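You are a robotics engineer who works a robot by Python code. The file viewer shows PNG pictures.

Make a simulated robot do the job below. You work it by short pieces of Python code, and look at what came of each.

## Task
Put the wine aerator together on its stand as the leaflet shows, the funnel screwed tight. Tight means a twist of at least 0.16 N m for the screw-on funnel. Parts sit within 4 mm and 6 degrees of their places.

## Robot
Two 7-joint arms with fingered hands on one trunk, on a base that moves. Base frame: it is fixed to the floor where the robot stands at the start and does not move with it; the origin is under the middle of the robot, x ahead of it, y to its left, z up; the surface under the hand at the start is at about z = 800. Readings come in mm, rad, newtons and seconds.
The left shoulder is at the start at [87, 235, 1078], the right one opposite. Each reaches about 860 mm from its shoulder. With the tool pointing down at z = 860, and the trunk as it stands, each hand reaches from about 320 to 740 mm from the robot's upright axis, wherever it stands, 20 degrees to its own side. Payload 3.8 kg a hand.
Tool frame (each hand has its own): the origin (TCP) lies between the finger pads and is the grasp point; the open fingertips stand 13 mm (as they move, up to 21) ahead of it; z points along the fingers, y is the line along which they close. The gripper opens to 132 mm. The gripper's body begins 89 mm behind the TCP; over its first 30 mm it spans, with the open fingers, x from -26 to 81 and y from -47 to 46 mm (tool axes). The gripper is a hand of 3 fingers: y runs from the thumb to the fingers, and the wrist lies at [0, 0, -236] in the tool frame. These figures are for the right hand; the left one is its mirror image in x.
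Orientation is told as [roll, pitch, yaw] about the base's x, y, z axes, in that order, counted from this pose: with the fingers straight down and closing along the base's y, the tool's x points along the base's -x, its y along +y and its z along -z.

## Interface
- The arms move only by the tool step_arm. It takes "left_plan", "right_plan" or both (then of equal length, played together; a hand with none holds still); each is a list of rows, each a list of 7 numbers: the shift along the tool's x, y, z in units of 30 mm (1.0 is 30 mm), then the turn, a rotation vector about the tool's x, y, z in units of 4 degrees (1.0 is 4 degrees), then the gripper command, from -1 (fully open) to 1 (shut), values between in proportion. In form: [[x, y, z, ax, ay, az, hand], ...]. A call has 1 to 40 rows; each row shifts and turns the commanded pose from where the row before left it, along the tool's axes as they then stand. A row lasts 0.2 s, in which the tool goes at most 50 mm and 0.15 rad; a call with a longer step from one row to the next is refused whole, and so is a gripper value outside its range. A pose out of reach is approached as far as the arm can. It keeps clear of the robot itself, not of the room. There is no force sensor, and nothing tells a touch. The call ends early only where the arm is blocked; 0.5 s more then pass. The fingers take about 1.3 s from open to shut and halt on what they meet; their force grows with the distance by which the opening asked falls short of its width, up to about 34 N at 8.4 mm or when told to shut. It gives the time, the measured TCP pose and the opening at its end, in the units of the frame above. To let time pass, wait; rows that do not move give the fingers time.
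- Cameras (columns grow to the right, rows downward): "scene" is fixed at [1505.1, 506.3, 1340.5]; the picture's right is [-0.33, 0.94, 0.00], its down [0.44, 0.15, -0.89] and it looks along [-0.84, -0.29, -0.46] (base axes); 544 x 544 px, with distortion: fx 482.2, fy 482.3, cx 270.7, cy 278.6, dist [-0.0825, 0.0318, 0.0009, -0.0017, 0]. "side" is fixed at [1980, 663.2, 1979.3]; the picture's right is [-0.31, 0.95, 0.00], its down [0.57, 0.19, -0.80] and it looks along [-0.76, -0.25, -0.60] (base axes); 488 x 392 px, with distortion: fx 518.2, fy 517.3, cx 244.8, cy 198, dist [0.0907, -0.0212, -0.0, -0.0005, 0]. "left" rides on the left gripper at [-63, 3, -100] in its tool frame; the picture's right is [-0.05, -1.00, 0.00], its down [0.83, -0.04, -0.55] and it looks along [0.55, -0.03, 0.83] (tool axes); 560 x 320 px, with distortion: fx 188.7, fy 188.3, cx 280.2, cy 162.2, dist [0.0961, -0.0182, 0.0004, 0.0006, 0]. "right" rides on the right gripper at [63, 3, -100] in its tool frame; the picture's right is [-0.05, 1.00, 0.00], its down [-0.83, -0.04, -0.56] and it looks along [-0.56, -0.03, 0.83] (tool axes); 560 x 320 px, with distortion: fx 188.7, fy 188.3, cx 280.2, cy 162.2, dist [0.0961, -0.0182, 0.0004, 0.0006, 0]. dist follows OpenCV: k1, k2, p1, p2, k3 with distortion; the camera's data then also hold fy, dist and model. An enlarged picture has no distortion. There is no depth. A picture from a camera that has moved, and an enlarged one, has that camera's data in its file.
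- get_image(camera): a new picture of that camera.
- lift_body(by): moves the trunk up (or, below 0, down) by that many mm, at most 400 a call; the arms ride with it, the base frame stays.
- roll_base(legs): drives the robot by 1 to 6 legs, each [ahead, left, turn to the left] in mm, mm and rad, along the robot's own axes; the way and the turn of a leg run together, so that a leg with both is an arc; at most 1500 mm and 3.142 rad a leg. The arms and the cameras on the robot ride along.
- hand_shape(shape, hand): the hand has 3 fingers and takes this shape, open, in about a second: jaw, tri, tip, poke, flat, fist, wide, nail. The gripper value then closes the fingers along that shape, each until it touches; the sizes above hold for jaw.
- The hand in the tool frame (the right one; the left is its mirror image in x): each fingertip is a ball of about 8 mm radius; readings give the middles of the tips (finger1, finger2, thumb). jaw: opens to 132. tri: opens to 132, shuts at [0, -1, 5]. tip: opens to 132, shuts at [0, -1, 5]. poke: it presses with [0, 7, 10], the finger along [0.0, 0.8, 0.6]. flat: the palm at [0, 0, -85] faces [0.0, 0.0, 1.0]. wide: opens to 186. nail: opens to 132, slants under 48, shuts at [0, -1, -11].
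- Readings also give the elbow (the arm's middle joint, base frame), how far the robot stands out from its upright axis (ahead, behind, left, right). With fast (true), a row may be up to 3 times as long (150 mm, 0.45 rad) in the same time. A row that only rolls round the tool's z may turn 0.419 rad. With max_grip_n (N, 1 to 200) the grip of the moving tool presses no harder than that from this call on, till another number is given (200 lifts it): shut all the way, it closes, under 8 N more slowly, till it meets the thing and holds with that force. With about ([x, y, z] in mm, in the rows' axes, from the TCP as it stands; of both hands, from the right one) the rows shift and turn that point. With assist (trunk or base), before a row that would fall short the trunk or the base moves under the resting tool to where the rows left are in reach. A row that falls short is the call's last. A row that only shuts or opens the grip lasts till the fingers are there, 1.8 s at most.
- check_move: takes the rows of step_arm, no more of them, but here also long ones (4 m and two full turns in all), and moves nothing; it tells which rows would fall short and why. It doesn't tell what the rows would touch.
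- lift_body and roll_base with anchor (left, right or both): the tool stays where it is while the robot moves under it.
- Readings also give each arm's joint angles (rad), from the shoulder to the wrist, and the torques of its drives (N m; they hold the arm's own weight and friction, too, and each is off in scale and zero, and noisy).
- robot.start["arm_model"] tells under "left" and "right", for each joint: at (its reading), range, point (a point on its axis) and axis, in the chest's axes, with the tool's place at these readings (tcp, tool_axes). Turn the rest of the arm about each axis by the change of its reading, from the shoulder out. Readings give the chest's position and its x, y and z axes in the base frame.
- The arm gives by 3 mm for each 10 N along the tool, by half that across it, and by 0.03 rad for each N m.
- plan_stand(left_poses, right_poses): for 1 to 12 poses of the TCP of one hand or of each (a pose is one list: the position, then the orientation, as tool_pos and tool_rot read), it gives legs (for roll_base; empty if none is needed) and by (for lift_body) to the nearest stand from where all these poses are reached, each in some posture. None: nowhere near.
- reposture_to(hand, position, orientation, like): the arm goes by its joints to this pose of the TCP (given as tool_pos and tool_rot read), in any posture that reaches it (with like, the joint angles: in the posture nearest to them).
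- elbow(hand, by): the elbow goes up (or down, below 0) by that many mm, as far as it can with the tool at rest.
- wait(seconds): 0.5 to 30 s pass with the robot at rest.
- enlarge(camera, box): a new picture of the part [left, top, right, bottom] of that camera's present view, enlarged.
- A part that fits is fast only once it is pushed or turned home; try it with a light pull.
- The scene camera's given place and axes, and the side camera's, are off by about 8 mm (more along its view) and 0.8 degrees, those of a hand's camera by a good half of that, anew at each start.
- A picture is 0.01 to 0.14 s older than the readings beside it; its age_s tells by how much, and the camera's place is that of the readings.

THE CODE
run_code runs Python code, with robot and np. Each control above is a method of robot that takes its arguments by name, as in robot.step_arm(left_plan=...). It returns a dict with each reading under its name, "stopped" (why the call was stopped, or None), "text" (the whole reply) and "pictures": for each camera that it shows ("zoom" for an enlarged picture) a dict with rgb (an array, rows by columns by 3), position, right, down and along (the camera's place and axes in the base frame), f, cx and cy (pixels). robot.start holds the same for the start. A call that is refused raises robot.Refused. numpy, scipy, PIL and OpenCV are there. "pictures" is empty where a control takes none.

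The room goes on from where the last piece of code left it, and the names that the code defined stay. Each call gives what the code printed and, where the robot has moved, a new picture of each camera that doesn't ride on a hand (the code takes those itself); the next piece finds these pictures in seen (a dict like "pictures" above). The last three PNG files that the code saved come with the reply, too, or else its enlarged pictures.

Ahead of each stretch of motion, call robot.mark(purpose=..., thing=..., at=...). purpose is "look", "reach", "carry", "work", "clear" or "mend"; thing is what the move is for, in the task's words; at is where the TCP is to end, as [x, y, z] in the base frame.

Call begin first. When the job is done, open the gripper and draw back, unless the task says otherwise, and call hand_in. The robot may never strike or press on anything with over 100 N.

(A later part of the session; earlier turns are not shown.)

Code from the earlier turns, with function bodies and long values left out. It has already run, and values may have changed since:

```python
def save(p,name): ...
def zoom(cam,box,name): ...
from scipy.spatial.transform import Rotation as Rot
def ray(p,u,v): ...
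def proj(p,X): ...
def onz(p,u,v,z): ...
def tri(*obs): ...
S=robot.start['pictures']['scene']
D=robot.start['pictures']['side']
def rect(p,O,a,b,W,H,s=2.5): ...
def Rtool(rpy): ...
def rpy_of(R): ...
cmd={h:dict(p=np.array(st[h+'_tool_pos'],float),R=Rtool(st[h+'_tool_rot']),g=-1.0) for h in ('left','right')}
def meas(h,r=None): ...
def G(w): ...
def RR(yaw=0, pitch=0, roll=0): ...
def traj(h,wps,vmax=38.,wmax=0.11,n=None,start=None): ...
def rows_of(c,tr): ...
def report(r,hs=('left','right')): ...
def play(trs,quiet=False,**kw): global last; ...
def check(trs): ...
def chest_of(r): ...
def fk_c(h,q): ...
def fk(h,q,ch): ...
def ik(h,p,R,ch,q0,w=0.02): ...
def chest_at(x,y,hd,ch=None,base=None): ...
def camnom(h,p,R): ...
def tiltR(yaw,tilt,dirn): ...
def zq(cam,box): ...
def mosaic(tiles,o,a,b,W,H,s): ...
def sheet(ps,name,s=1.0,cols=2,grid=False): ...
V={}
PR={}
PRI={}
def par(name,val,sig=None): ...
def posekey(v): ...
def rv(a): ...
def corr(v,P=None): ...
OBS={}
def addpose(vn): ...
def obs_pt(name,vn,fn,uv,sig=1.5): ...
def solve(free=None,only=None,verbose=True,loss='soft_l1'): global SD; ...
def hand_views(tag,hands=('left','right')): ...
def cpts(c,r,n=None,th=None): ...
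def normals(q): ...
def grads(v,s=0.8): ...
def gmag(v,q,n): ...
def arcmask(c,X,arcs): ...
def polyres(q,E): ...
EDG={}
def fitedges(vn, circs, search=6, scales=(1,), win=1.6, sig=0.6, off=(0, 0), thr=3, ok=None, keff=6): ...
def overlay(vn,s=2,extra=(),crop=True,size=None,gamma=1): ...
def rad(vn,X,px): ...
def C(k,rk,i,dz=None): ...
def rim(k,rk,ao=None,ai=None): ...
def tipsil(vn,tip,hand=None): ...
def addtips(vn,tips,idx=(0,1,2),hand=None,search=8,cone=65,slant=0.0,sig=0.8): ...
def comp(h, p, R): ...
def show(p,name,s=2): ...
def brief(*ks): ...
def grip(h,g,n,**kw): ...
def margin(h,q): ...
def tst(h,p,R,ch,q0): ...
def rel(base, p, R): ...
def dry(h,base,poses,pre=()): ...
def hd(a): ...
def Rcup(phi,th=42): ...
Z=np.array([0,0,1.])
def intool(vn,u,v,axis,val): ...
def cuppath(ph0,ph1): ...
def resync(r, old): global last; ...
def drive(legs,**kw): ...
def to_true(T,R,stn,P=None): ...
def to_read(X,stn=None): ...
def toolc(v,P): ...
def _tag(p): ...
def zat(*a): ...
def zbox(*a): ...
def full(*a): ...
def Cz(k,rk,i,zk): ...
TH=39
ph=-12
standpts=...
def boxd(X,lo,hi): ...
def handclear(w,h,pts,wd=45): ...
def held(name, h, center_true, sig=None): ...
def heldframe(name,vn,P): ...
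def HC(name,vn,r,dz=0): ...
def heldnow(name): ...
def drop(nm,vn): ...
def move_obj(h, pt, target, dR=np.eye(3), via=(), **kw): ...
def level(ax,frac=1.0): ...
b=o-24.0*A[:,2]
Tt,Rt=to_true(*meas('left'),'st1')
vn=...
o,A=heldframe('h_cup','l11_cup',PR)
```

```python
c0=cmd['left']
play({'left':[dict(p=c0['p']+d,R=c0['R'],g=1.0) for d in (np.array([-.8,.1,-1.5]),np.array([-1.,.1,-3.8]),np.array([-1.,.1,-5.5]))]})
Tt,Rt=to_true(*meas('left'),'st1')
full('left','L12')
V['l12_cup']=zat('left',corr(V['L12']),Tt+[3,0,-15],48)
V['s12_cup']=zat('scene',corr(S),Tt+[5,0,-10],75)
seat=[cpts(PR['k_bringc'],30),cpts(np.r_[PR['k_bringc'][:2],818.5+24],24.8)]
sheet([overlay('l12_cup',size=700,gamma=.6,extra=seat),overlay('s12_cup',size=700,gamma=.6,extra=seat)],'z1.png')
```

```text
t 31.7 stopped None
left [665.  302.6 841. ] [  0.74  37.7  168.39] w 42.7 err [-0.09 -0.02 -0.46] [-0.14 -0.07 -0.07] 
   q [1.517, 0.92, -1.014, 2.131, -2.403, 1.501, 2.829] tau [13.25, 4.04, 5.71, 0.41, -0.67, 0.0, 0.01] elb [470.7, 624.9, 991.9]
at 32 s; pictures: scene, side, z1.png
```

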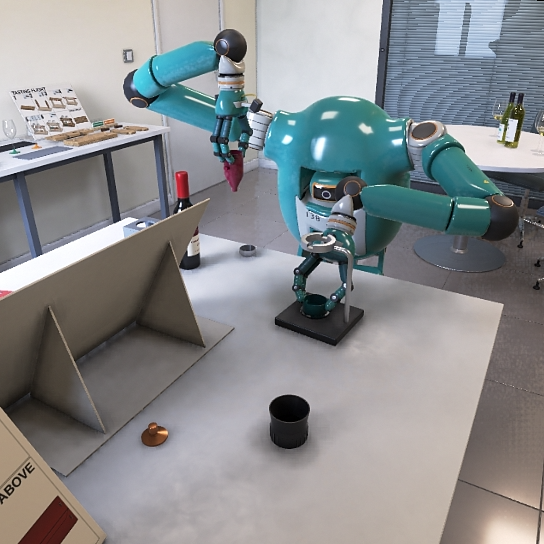

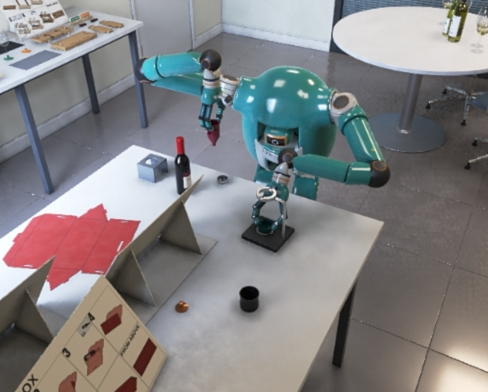

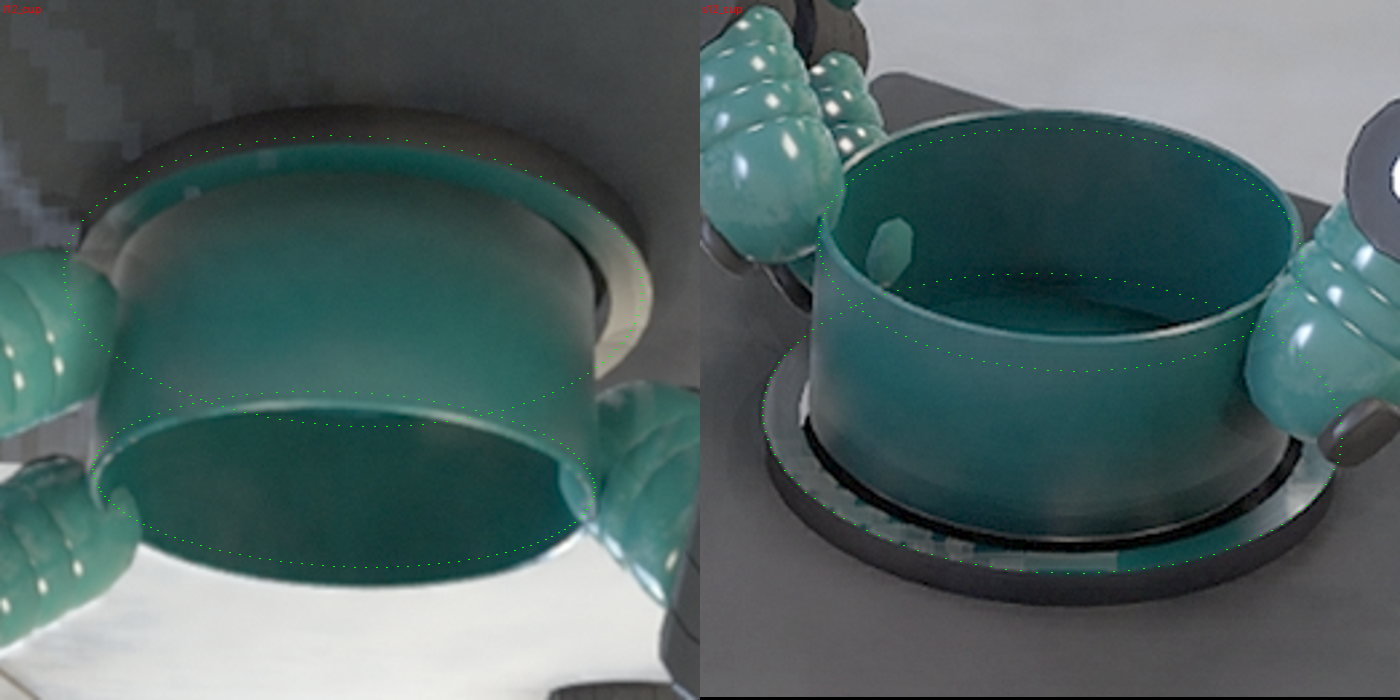

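```python
robot.mark(purpose='clear',thing='drip cup',at=[600,320,930])
c0=cmd['left']
play({'left':[dict(p=c0['p'],R=c0['R'],g=G(w)) for w in (48,56)]})
full('left','L13')
V['l13_cup']=zat('left',corr(V['L13']),Tt+[3,0,-15],48)
V['s13_cup']=zat('scene',corr(S),Tt+[5,0,-10],75)
sheet([overlay('l13_cup',size=700,gamma=.6,extra=seat),overlay('s13_cup',size=700,gamma=.6,extra=seat)],'z1.png')
```

```text
t 32.9 stopped None
left [665.  302.5 841.1] [  0.74  37.7  168.39] w 55.2 err [-0.09 -0.12 -0.36] [-0.14 -0.07 -0.07] 
   q [1.517, 0.92, -1.014, 2.131, -2.403, 1.501, 2.829] tau [13.78, 4.04, 5.99, 0.4, -0.64, 0.1, 0.03] elb [471.3, 625.1, 992.6]
at 33 s; pictures: scene, side, z1.png
```

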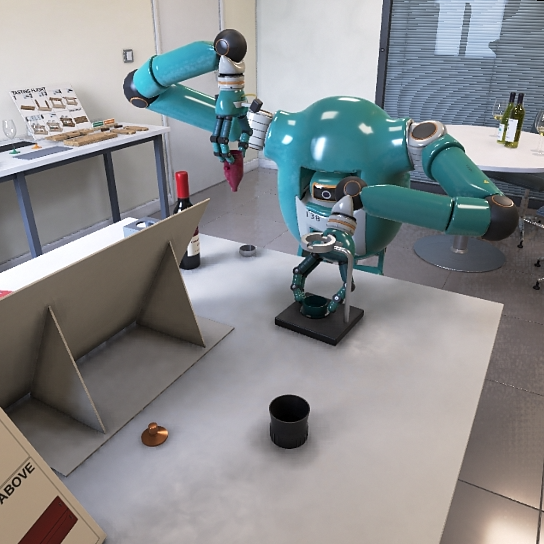

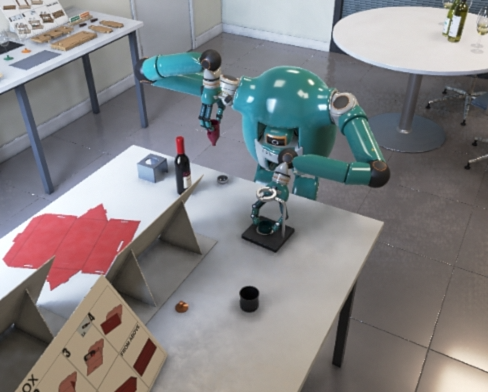

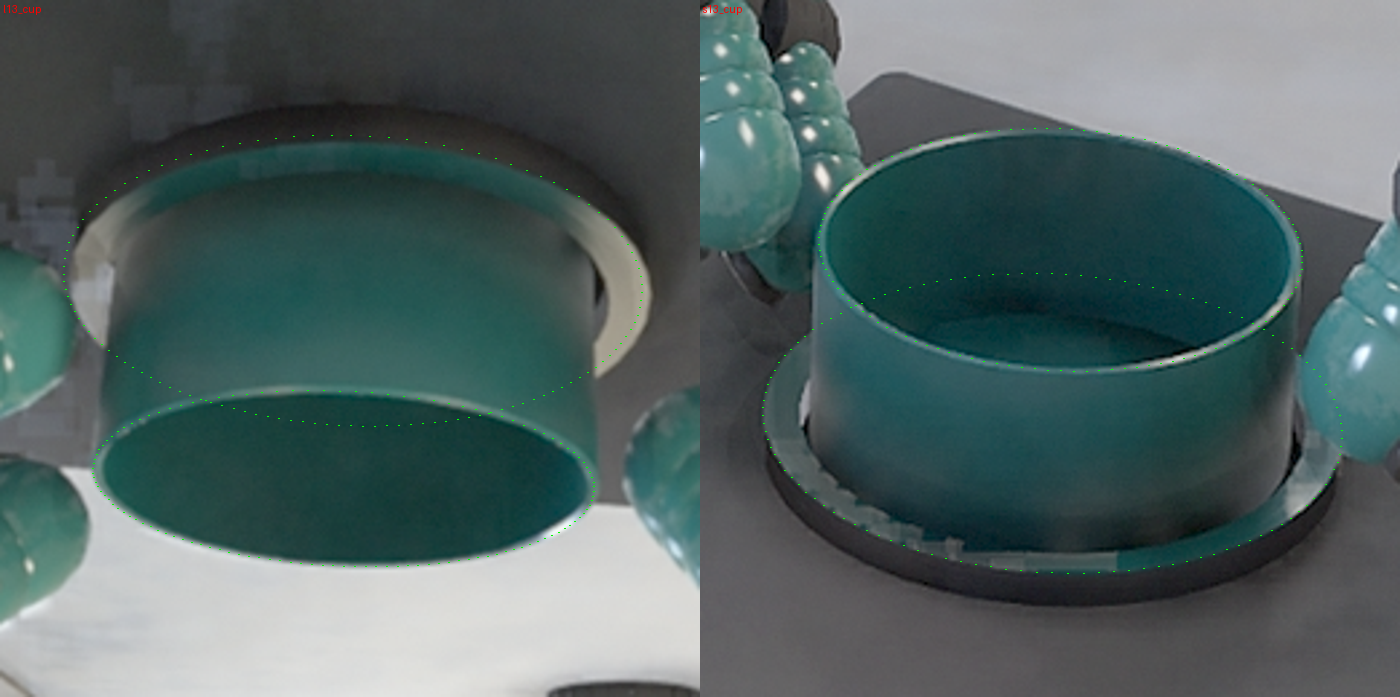

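```python
ringr=to_read(PR['k_ringc']);ringxy=np.r_[ringr[:2],0];print(ringr)
c=corr(V['s_ring']);N=np.array([onz(c,u,v,PR['k_ringc'][2]) for u,v in ((191,303),(232,318),(206,293),(243,304),(305,227),(349,239),(291,237),(331,248))])
print(N-PR['k_ringc']);nd=N[:4].mean(0)-N[4:].mean(0);notch=np.degrees(np.arctan2(nd[1],nd[0]));print('notch',notch,np.linalg.norm(N[0]-N[1]),np.linalg.norm(N[4]-N[5]))
tr=traj('right',[((560,170,1085),RR(-104)),(ringxy+1078*Z,RR(-104.5)),(ringxy+1000*Z,RR(-104.5))])
print(check({'right':tr}))
pl=cmd['left']['p']
tl=traj('left',[(pl-25*hd(ph)+16*Z,None,None),(ringxy-80*hd(ph)+915*Z,Rcup(-22,TH),G(58)),((570,440,990),tiltR(110,20,-30),G(50)),((570,540,1020),RR(70),G(45))],vmax=36)
print(len(tl),check({'left':tl}))
for w in tl[:12]: print(w['p'].round(),handclear(w,'left',standpts,56),end='; ')
T,Rm=meas('right');Tt,Rt=to_true(T,Rm,'st1')
full('right','R13')
V['r13_body']=zat('right',corr(V['R13']),Tt+[0,0,-10],42)
V['s13_body']=zat('scene',corr(S),Tt+[0,0,-38],95)
V['d13_body']=zat('side',corr(D),Tt+[0,0,-38],110)
sheet([overlay('r13_body',crop=False,s=1.6,gamma=.7),overlay('s13_body',crop=False,s=1.6),overlay('d13_body',crop=False,s=1.6)],'z1.png')
```

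```text
[670.01 302.18 978.85]
[[ 29.21 -14.16   0.  ]
 [ 35.31  -1.08   0.  ]
 [ 21.27 -12.18   0.  ]
 [ 25.23  -0.75   0.  ]
 [-33.96   1.61   0.  ]
 [-29.32  15.51   0.  ]
 [-25.36  -0.29   0.  ]
 [-21.16  12.29   0.  ]]
notch -14.54497087339709 14.434576893483582 14.647971308255363
every row is in reach
right fingertips at the last pose, as now bent (base frame): [[700.0, 304.0, 993.0], [695.0, 280.0, 993.0], [644.0, 306.0, 994.0]]
21 every row is in reach
left fingertips at the last pose, as now bent (base frame): [[542.0, 563.0, 1014.0], [533.0, 541.0, 1014.0], [605.0, 527.0, 1015.0]]
[659. 304. 845.] ('prox', np.float64(8.8)); [642. 308. 856.] ('box', np.float64(16.9)); [614. 312. 884.] ('tips', np.float64(37.3)); [594. 317. 911.] ('dist', np.float64(43.9)); [588. 325. 926.] ('dist', np.float64(40.8)); [583. 336. 938.] ('tips', np.float64(41.7)); [579. 350. 949.] ('tips', np.float64(45.4)); [576. 366. 959.] ('tips', np.float64(54.2)); [574. 382. 967.] ('tips', np.float64(63.0)); [572. 400. 975.] ('tips', np.float64(70.0)); [571. 416. 981.] ('tips', np.float64(77.8)); [570. 432. 987.] ('tips', np.float64(86.0));
at 33 s; pictures: scene, side, z1.png
```

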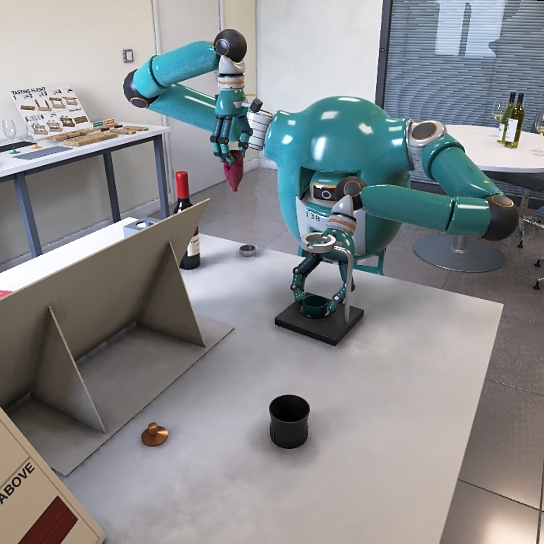

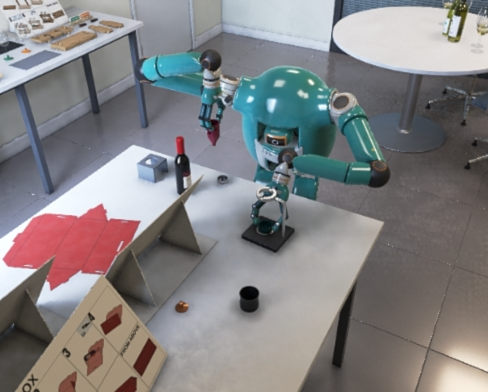

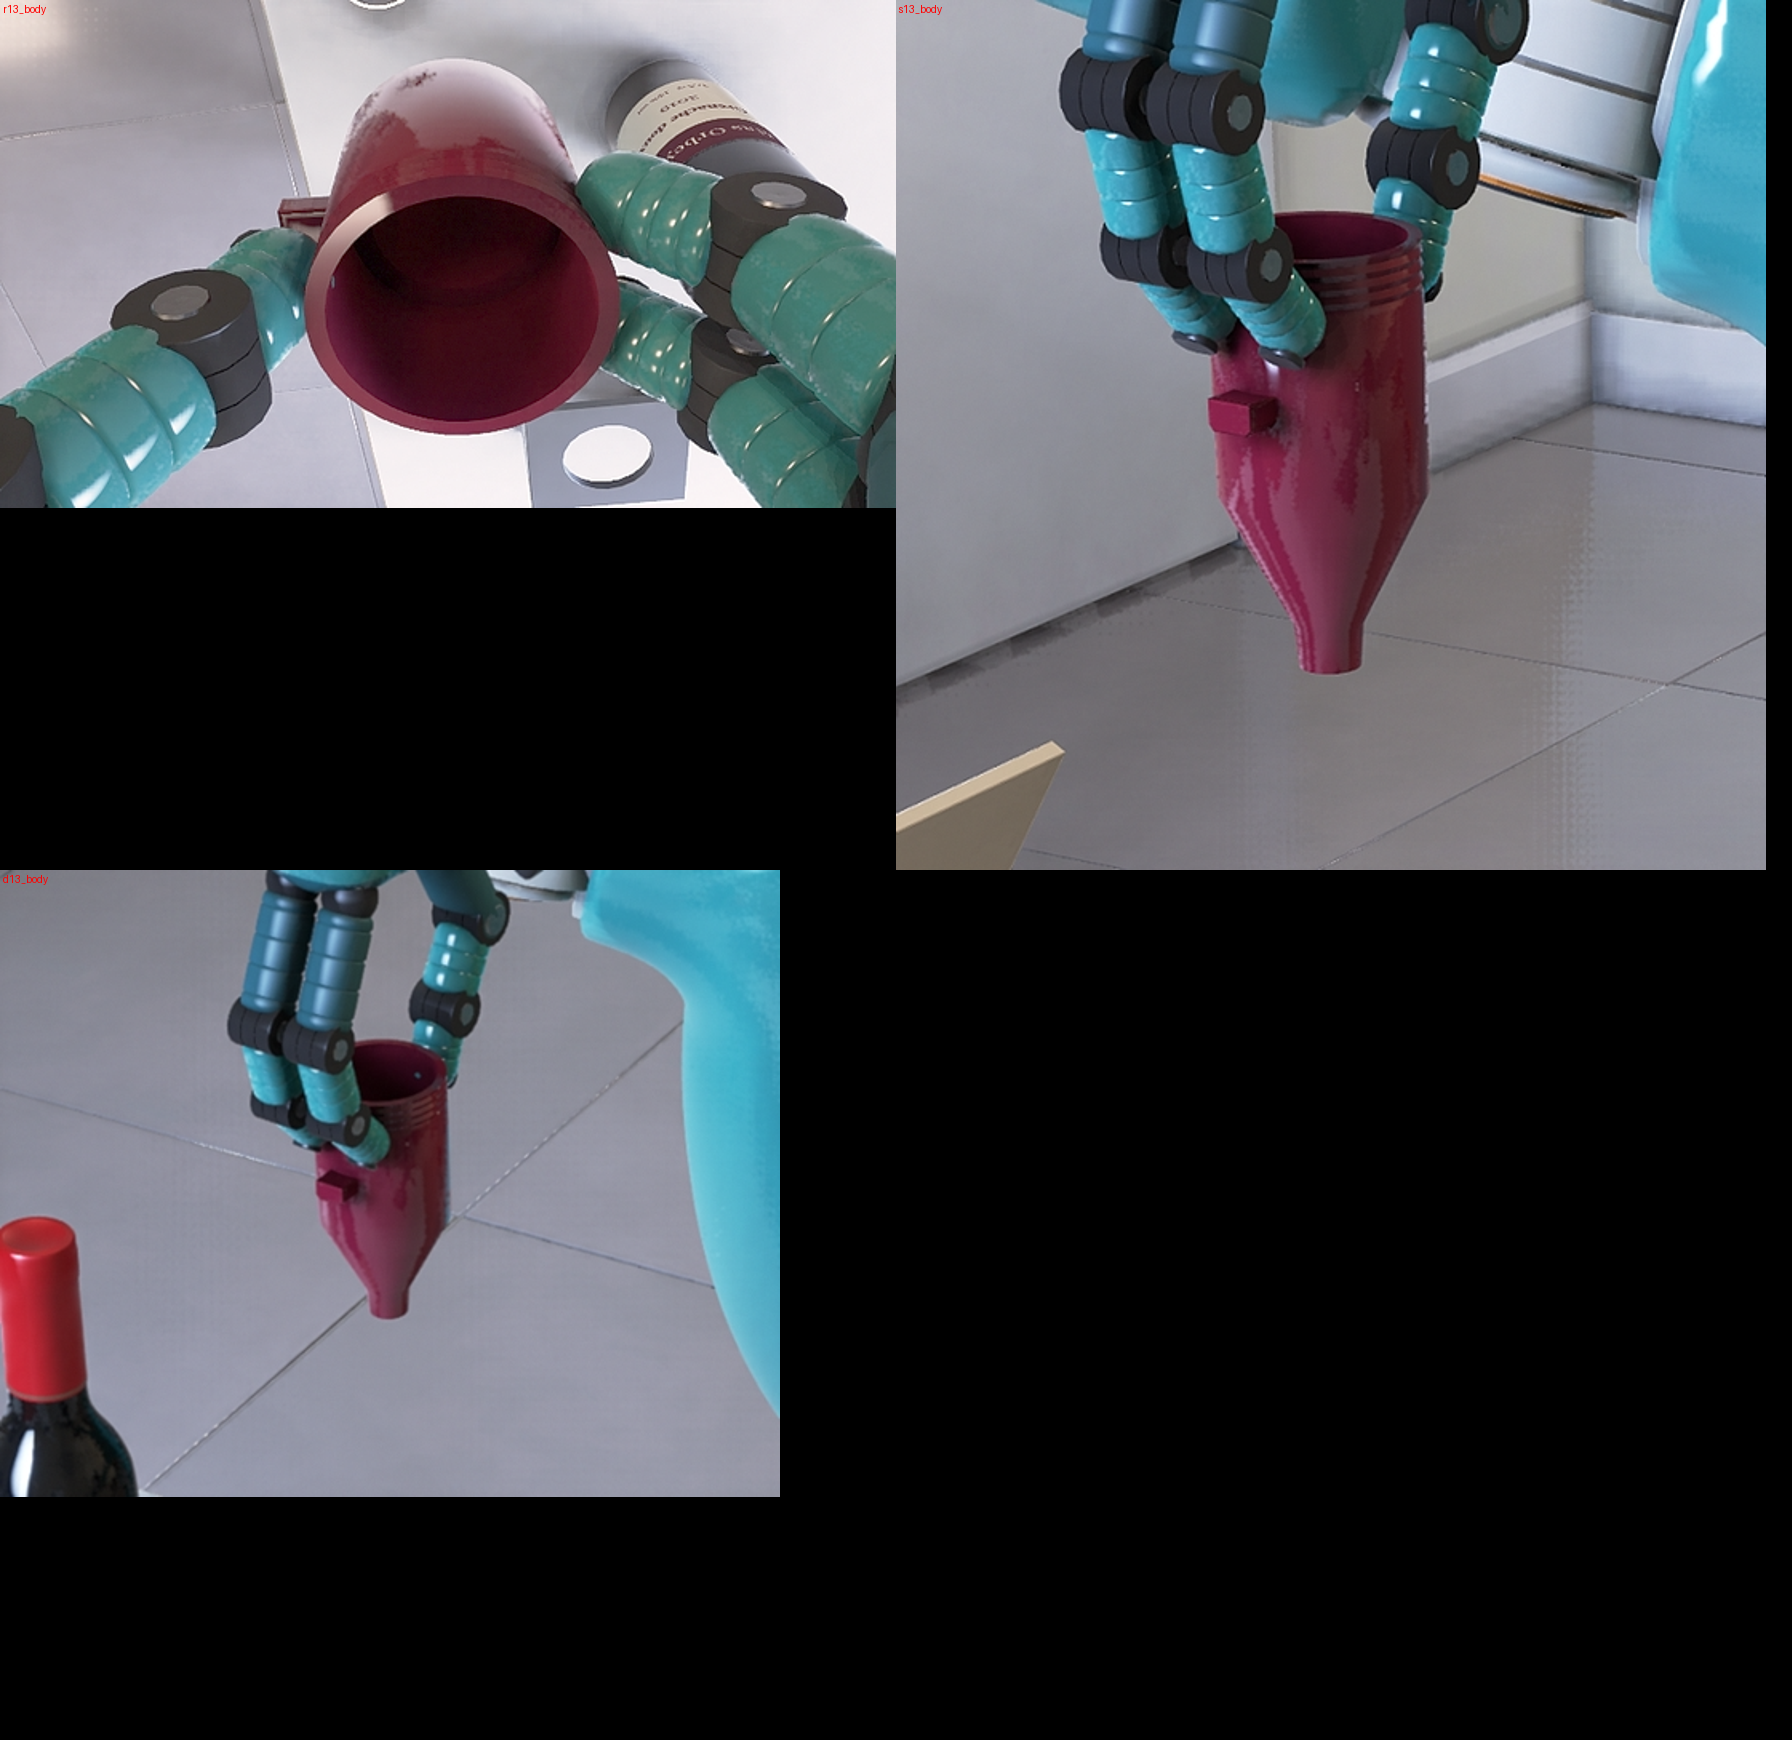

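```python
held('h_body','right',Tt+[0,0,7]);par('hh_body',[52.,95.],[4,4]);par('r_spout',[7.],1)
def bodyfit(rv_,sv,dv,se):
    o=[fitedges(rv_,{'hb_o':(HC('h_body',rv_,('r_body',0)),None),'hb_i':(HC('h_body',rv_,('r_body',1)),None)},se)]
    o+=[fitedges(rv_,{'hb_s':(HC('h_body',rv_,('r_body',0),('hh_body',0)),[(-70,70)])},se)]
    o+=[fitedges(sv,{'hb_o':(HC('h_body',sv,('r_body',0)),[(90,200)]),'hb_i':(HC('h_body',sv,('r_body',1)),[(5,200)])},min(se,6))]
    return o
print(bodyfit('r13_body','s13_body','d13_body',14))
def HP(name,vn,fn): 
    HC(name,vn,1)
    def f(P):
        o,A=heldframe(name,vn,P);return o+A@np.array(fn(P))
    return f
obs_pt('spout','s13_body',HP('h_body','s13_body',lambda P:[0,0,-P['hh_body'][1]]),((1330.5-896)/1.6,665/1.6),1.0)
obs_pt('spout','d13_body',HP('h_body','d13_body',lambda P:[0,0,-P['hh_body'][1]]),(389.5/1.6,(1309-870)/1.6),1.0)
solve(verbose=False);print(bodyfit('r13_body','s13_body','d13_body',3));solve(verbose=False)
brief('h_body','hh_body','st1',posekey(V['r13_body']))
o,A=heldframe('h_body','s13_body',PR);print(o,A[:,2]*57.3)
def lugpts(o,A,ang,dz=(27.5,35.5)):
    out=[]
    for s in (1,-1):
        e=s*hd(ang);t=np.cross(Z,e)
        for z in dz:
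            for a,b in (((31.8,5.5),(31.8,-5.5)),((31.8,5.5),(23,5.5)),((31.8,-5.5),(23,-5.5))):
                out+=[o+A@((a[0]+(b[0]-a[0])*k)*e+(a[1]+(b[1]-a[1])*k)*t-z*Z) for k in np.linspace(0,1,8)]
    return np.array(out)
ex_=[lugpts(o,A,-15.2),o+cpts([0,0,-PR['hh_body'][1]],7)@A.T]
sheet([overlay(v,size=600,gamma=.7,extra=ex_[:1 if v[0]=='r' else 2]) for v in ('r13_body','s13_body','d13_body')],'z1.png',cols=3)
```

```text
[(1, array([7., 2.])), (1, array([5., 3.])), (1, array([-6.,  2.]))]
[(1, array([1., 0.])), (1, array([0., 0.])), (1, array([-1.,  0.]))]
h_body [-1.44  1.96 -6.39 -0.26  0.72] +- [0.38 0.39 0.53 0.18 0.17]
hh_body [54.08 96.15] +- [0.81 0.36]
st1 [-1.59 -0.47  0.01] +- [0.76 0.87 0.09]
pose_right_446_35_1070 [-0.71 -0.41 -0.17  0.    0.04  0.  ] +- [0.55 0.44 0.32 0.05 0.06 0.06]
[ 445.39   32.67 1076.21] [ 0.76  0.26 57.29]
at 33 s; pictures: z1.png
```

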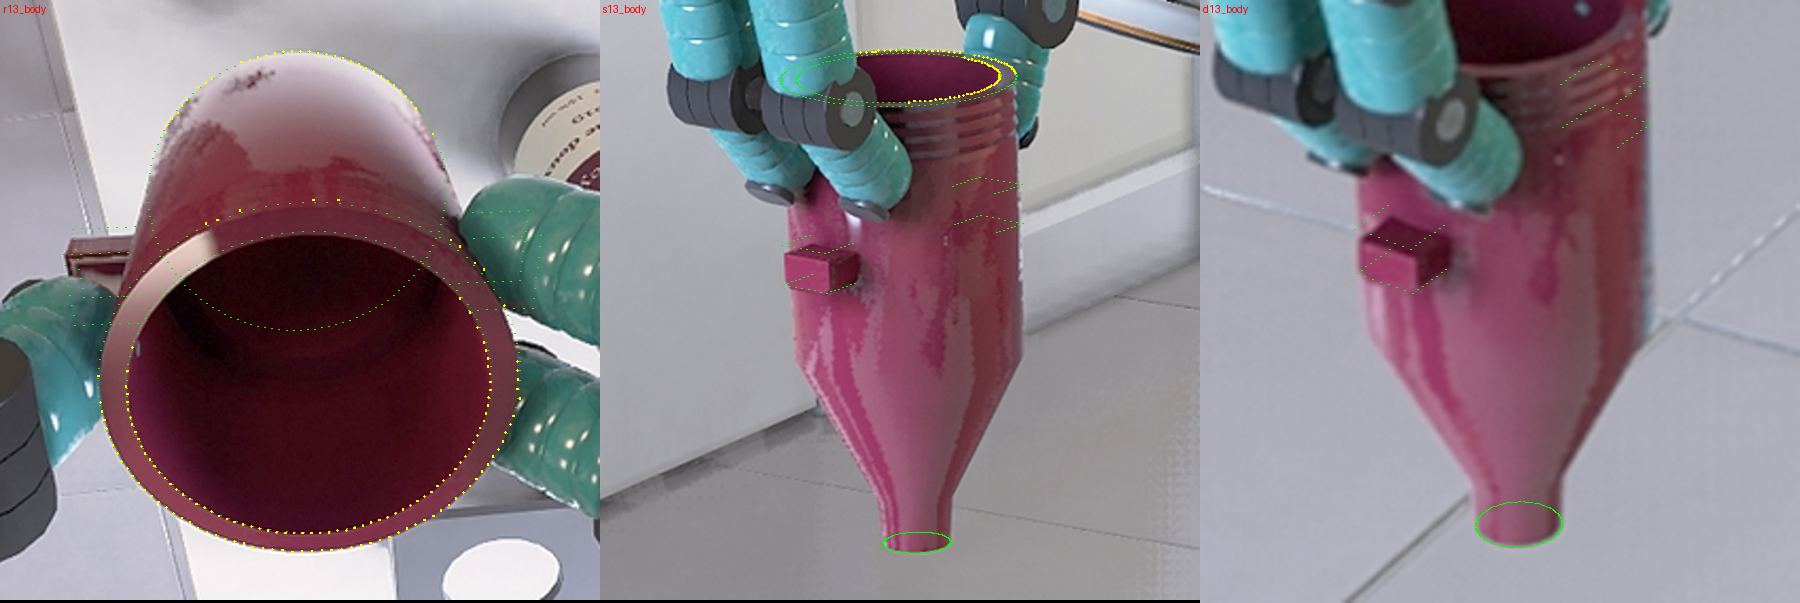

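```python
o,A=heldframe('h_body','s13_body',PR)
dR=rv([0,0,-1.0])@level(A[:,2])
tgt=np.r_[PR['k_ringc'][:2],PR['k_ringc'][2]+54+10]
off=dR@(cmd['right']['p']-o);Rr=dR@cmd['right']['R']
tr=traj('right',[((565,175,1084),Rr),(tgt+off+[-10,-12,46],Rr),(tgt+off+[0,0,25],Rr),(tgt+off,Rr)],vmax=30)
print([w['p'].round() for w in tr])
tl=traj('left',[(pl-25*hd(ph)+16*Z,None,None),(ringxy-80*hd(ph)+915*Z,Rcup(-22,TH),G(58)),((570,440,985),tiltR(140,20,-30),G(50)),((570,530,1010),RR(130),G(45))],vmax=32)
tr=[dict(cmd['right'])]*5+tr
txt=check({'left':tl,'right':tr});print(len(tl),len(tr),txt)
if 'short' not in txt:
    robot.mark(purpose='carry',thing='aerator body',at=[670,302,1000])
    play({'left':tl,'right':tr})
    Tt,Rt=to_true(*meas('right'),'st1')
    full('right','R14');show(V['R14'],'right.png')
    V['r14_body']=zat('right',corr(V['R14']),Tt+[0,0,-20],52)
    V['s14_body']=zat('scene',corr(S),Tt+[0,0,-38],78)
    V['d14_body']=zat('side',corr(D),Tt+[0,0,-38],110)
    sheet([overlay('r14_body',crop=False,s=1.5,gamma=.7),overlay('s14_body',crop=False,s=1.3)],'z1.png')
```

```text
[array([ 450.,   41., 1071.]), array([ 462.,   54., 1073.]), array([ 482.,   77., 1077.]), array([ 502.,  100., 1079.]), array([ 522.,  124., 1082.]), array([ 542.,  147., 1083.]), array([ 561.,  171., 1084.]), array([ 581.,  195., 1084.]), array([ 602.,  221., 1084.]), array([ 622.,  247., 1084.]), array([ 641.,  271., 1084.]), array([ 657.,  291., 1083.]), array([ 669.,  305., 1062.]), array([ 669.,  305., 1044.]), array([ 669.,  305., 1037.])]
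14 20 every row is in reach
left fingertips at the last pose, as now bent (base frame): [[536.0, 517.0, 1004.0], [551.0, 499.0, 1004.0], [599.0, 554.0, 1005.0]]
right fingertips at the last pose, as now bent (base frame): [[699.0, 306.0, 1031.0], [693.0, 283.0, 1031.0], [643.0, 310.0, 1031.0]]
t 37.3 stopped None
left [ 569.2  530.9 1008.8] [ -0.06   0.17 129.83] w 45.5 err [-0.8  0.9 -1.2] [-0.1  -0.15 -0.17] 
   q [1.765, 1.511, -0.812, 1.908, -1.279, 1.887, 1.595] tau [10.45, 4.92, 5.36, -1.38, -0.08, 0.29, -0.01] elb [373.1, 733.8, 1143.5]
right [ 670.4  301.6 1034.2] [   0.57    0.34 -106.4 ] w 39.7 err [ 1.4  -3.84 -3.16] [-0.24 -0.01 -0.4 ] 
   q [2.382, 0.401, -1.344, 0.899, -1.29, 1.761, -1.812] tau [23.21, 10.16, 4.1, -0.26, 0.02, -0.03, 0.04] elb [498.4, 60.1, 1205.2]
at 37 s; pictures: scene, side, right.png, z1.png
```

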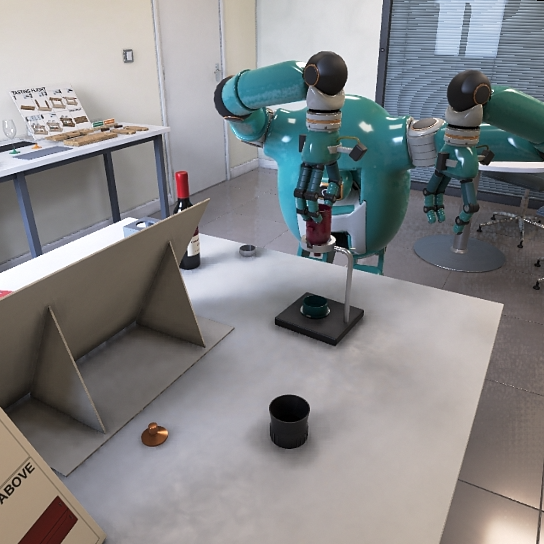

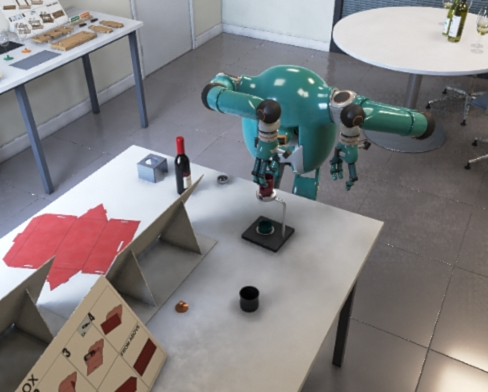

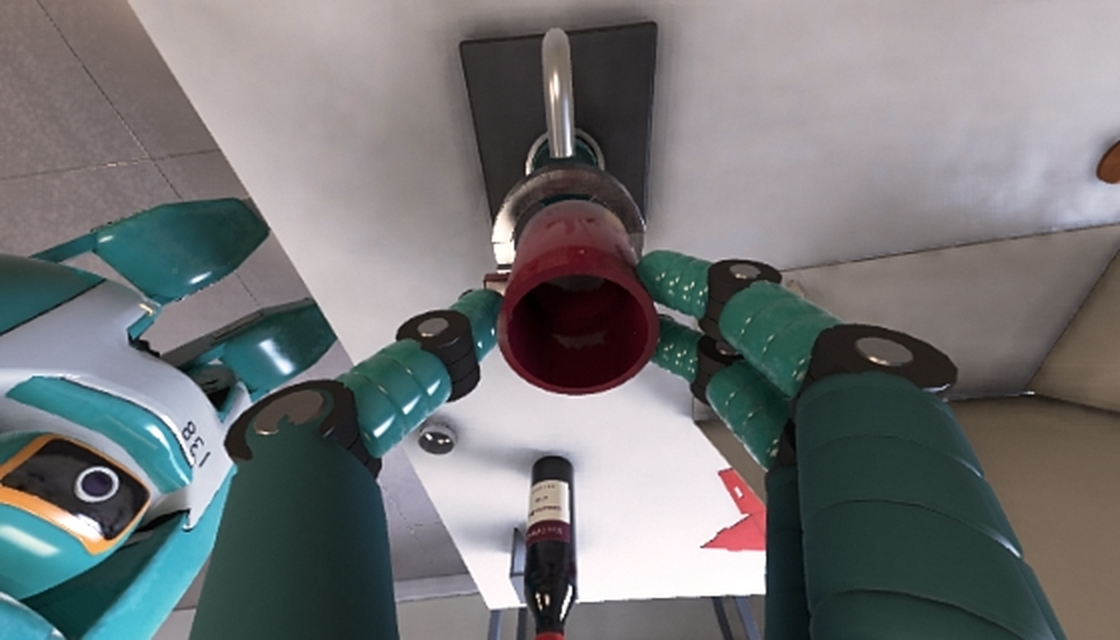

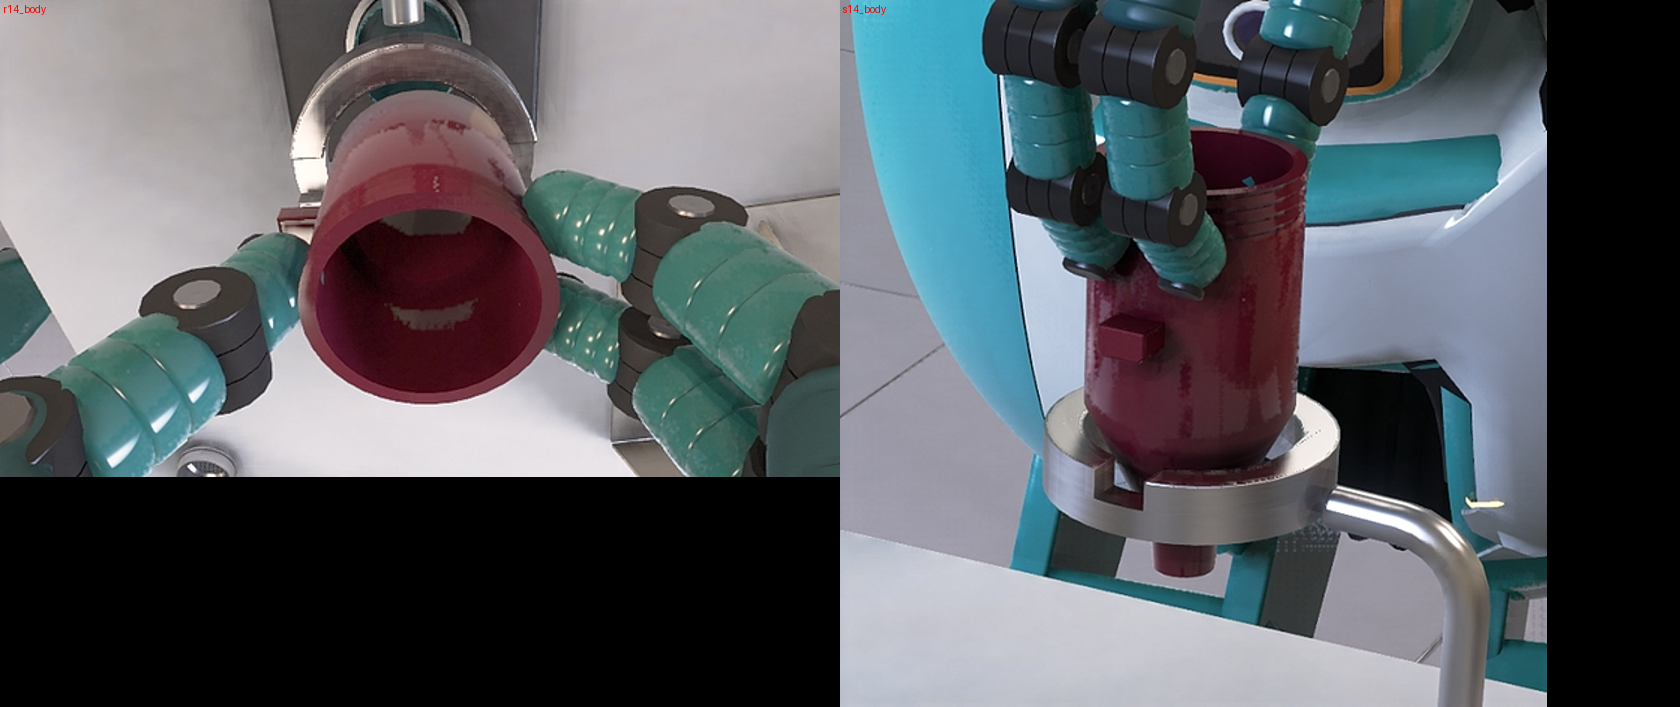

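```python
def bodyfit2(rv_,sv,se,name='h_body'):
    o=[fitedges(rv_,{'hb_o':(HC(name,rv_,('r_body',0)),None),'hb_i':(HC(name,rv_,('r_body',1)),None)},se)]
    o+=[fitedges(rv_,{'hb_s':(HC(name,rv_,('r_body',0),('hh_body',0)),[(-50,50)])},min(se,3))]
    o+=[fitedges(sv,{'hb_o':(HC(name,sv,('r_body',0)),[(100,200)]),'hb_i':(HC(name,sv,('r_body',1)),[(15,200)])},se)]
    o+=[fitedges(sv,{'hb_sp':(HC(name,sv,('r_spout',0),('hh_body',1)),[(-85,85)])},se)]
    return o
for se in (6,2):
    print(bodyfit2('r14_body','s14_body',se),fitedges('r14_body',rim('k_ringc','r_ring',[(-75,75)],[(-50,50)]),se),fitedges('s14_body',rim('k_ringc','r_ring',[(-135,-45),(-10,135)],[(-110,-60),(60,110)]),2))
    solve(verbose=False)
brief('h_body','hh_body','st1','k_ringc','k_bringc',posekey(V['r14_body']))
o,A=heldframe('h_body','s14_body',PR);print(o,A[:,2]*57.3,'delta at shoulder',PR['k_ringc']-(o-54*A[:,2]),'at lugs',PR['k_ringc']-(o-35*A[:,2]))
ex_=[lugpts(o,A,-14.5)]
sheet([overlay(v,size=850,gamma=.7,extra=ex_) for v in ('r14_body','s14_body')],'z1.png',cols=3)
```

```text
[(1, array([-6., -1.])), (1, array([ 1., -3.])), (1, array([ 5., -5.])), (1, array([ 6., -3.]))] (1, array([-2.,  0.])) (1, array([ 0., -1.]))
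[(1, array([-2.,  0.])), (1, array([ 2., -2.])), (1, array([1., 0.])), (1, array([2., 0.]))] (1, array([-2.,  0.])) (1, array([ 0., -1.]))
h_body [-0.25  1.57 -7.48 -0.27 -0.25] +- [0.35 0.36 0.48 0.15 0.15]
hh_body [51.55 95.29] +- [0.63 0.22]
st1 [-1.04 -0.57  0.07] +- [0.63 0.84 0.09]
k_ringc [668.4 302.5 978.8] +- [0.65 0.69 0.41]
k_bringc [668.02 302.15 821.66] +- [0.64 0.67 0.44]
pose_right_670_302_1034 [ 0.35  0.43  0.89 -0.06 -0.01  0.  ] +- [0.38 0.36 0.38 0.06 0.06 0.06]
[ 670.98  301.44 1042.58] [-1.11  0.29 57.29] delta at shoulder [-3.62  1.33 -9.8 ] at lugs [ -3.25   1.23 -28.79]
at 37 s; pictures: z1.png
```

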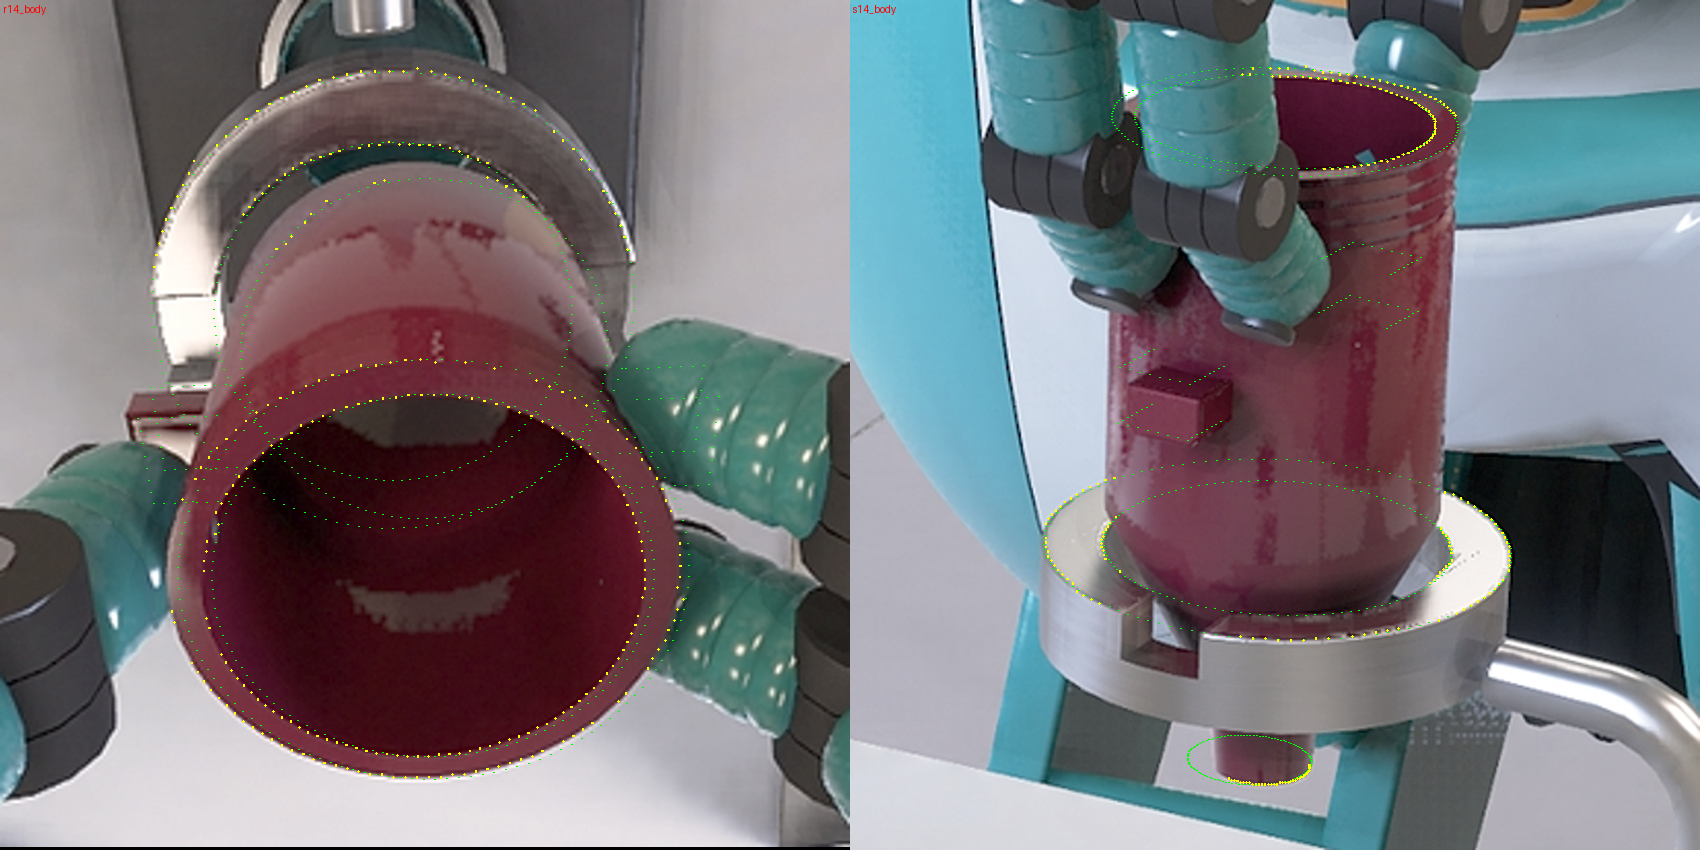

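```python
for k,v in V.items():
    if k[0] in 'LR' and 'tool' in v:
        T,R=v['tool'];A_=np.array([v['right'],v['down'],v['along']]).T
        print(k,R.T@(v['position']-T),Rot.from_matrix(R.T@A_).as_euler('zyx',degrees=True))
r=robot.get_image(camera='right');print(r.keys())
```

```text
R0 [  61.      2.96 -101.06] [ 93.57 -33.66   2.06]
L0 [ -60.8     4.24 -100.8 ] [-93.57  33.76   1.97]
R1 [  63.12    3.22 -101.61] [ 93.53 -33.71   1.93]
R2 [  62.55    2.37 -102.1 ] [ 93.46 -33.63   2.01]
R3 [  62.77    3.16 -101.8 ] [ 93.5  -33.71   2.06]
R4 [  62.75    3.06 -101.8 ] [ 93.52 -33.66   2.04]
R5 [  63.34    2.6  -102.17] [ 93.62 -33.59   2.02]
L6 [-62.8    4.24 -99.8 ] [-93.46  33.63   1.99]
R6 [  61.95    3.67 -100.25] [ 93.76 -33.83   2.06]
L7 [ -63.89    3.98 -101.13] [-93.57  33.73   1.97]
L8 [ -64.14    4.11 -100.13] [-93.59  33.52   1.99]
L9 [ -62.22    4.5  -101.49] [-93.48  33.75   1.93]
L10 [ -62.37    2.19 -101.96] [-93.53  33.71   2.04]
L11 [ -63.      3.44 -101.87] [-93.62  33.59   1.99]
L12 [ -61.75    2.72 -100.4 ] [-93.59  33.59   2.09]
L13 [ -61.75    2.72 -100.4 ] [-93.6   33.59   2.08]
R13 [  61.88    3.79 -100.25] [ 93.77 -33.82   2.06]
R14 [  63.7     2.16 -101.9 ] [ 93.52 -33.71   1.97]
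dict_keys(['stopped', 'text', 'taken', 'pictures'])
at 37 s; pictures: none, as the robot has not moved
```

```python
NOM={}
for h,ks in (('right',['R0','R1','R2','R3','R5','R6','R14']),('left',['L0','L6','L7','L8','L9','L10','L11','L12'])):
    ps=[];rs=[]
    for k in ks:
        v=V[k];T,R=v['tool'];ps.append(R.T@(v['position']-T));rs.append(R.T@np.array([v['right'],v['down'],v['along']]).T)
    NOM[h]=(np.mean(ps,0),Rot.from_matrix(np.array(rs)).mean().as_matrix());print(h,NOM[h][0],np.std(ps,0))
def corr(v,P=None):
    P=P or PR;c=P['cam_'+v['cam']];o={k:v[k] for k in v if k not in('rgb','gr')};o['rgb']=v['rgb']
    if v['cam'] in('left','right'):
        T2,R2=toolc(v,P);n=NOM[v['cam']]
        pos=T2+R2@(n[0]+c[:3]);A=R2@rv(c[3:])@n[1]
    else:
        pos=np.array(v['position'])+c[:3];A=rv(c[3:])@np.array([v['right'],v['down'],v['along']]).T
    o['position']=pos;o['right'],o['down'],o['along']=A.T
    return o
def addpose(vn,force=False):
    v=V[vn]
    if v['cam'] in('left','right'):
        k=posekey(v)
        if k not in PR or force or k not in SEEN:
            T,R=v['tool'];n=NOM[v['cam']]
            Rc=Rot.from_matrix(np.array([v['right'],v['down'],v['along']]).T@n[1].T).as_matrix();Tc=v['position']-R@n[0]
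            par(k,np.r_[(Tc-T)/2,np.degrees(Rot.from_matrix(Rc@R.T).as_rotvec())/2],[.55]*3+[.07]*3);SEEN.add(k)
SEEN=set()
for vn in list(V):
    if V[vn]['cam'] in('left','right') and posekey(V[vn]) in PR: addpose(vn)
for k in list(OBS):
    if k.startswith('hb_s@r14') or k.startswith('hb_sp@') or k.endswith('l11_cup') and k.startswith('hc_') or k.endswith('s11_cup') and k.startswith('hc_'): drop(*k.split('@'))
PR['r_spout'][0]=6.9;PRI['r_spout']=(np.array([6.9]),np.array([.1]))
solve(verbose=False)
for se in (5,2):
    print(bodyfit2('r14_body','s14_body',se),fitedges('r14_body',rim('k_ringc','r_ring',[(-75,75)],[(-50,50)]),se))
    solve(verbose=False)
brief('cam_right','cam_left','cam_scene','h_body','hh_body','st1','k_ringc','k_bringc',posekey(V['r14_body']))
o,A=heldframe('h_body','s14_body',PR);print(o,A[:,2]*57.3,'delta at shoulder',PR['k_ringc']-(o-54*A[:,2]),'at lugs',PR['k_ringc']-(o-35*A[:,2]))
ex_=[lugpts(o,A,-14.5)]
sheet([overlay(v,size=850,gamma=.7,extra=ex_) for v in ('r14_body','s14_body')],'z1.png',cols=3)
```

```text
right [  62.63    2.88 -101.56] [0.85 0.49 0.63]
left [ -62.62    3.68 -100.95] [1.02 0.77 0.75]
[(1, array([-1.,  0.])), (1, array([ 0., -2.])), (1, array([0., 0.])), (1, array([2., 1.]))] (1, array([0., 0.]))
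[(1, array([0., 0.])), (1, array([ 0., -1.])), (1, array([0., 0.])), (1, array([0., 0.]))] (1, array([-1.,  0.]))
cam_right [ 0.41 -2.95  4.03  0.62  0.11 -0.5 ] +- [0.35 0.44 0.56 0.07 0.06 0.09]
cam_left [ 2.29  0.93  1.69 -0.34  0.1   0.15] +- [0.42 0.4  0.49 0.09 0.1  0.09]
cam_scene [-9.33 -6.18 -6.78 -0.13 -0.03  0.25] +- [1.47 1.58 1.12 0.05 0.06 0.06]
h_body [-1.19  1.12 -7.35  0.42  0.49] +- [0.34 0.37 0.5  0.12 0.13]
hh_body [55.12 96.  ] +- [0.51 0.18]
st1 [-0.15 -0.17  0.01] +- [0.63 0.87 0.09]
k_ringc [669.33 301.79 978.91] +- [0.61 0.69 0.44]
k_bringc [668.87 301.58 821.77] +- [0.6  0.67 0.46]
pose_right_670_302_1034 [ 0.41  0.82  0.58  0.05 -0.03  0.02] +- [0.43 0.36 0.35 0.07 0.07 0.07]
[ 671.29  300.87 1042.13] [-0.4  -0.53 57.3 ] delta at shoulder [-2.34  0.43 -9.22] at lugs [ -2.21   0.61 -28.21]
at 37 s; pictures: z1.png
```

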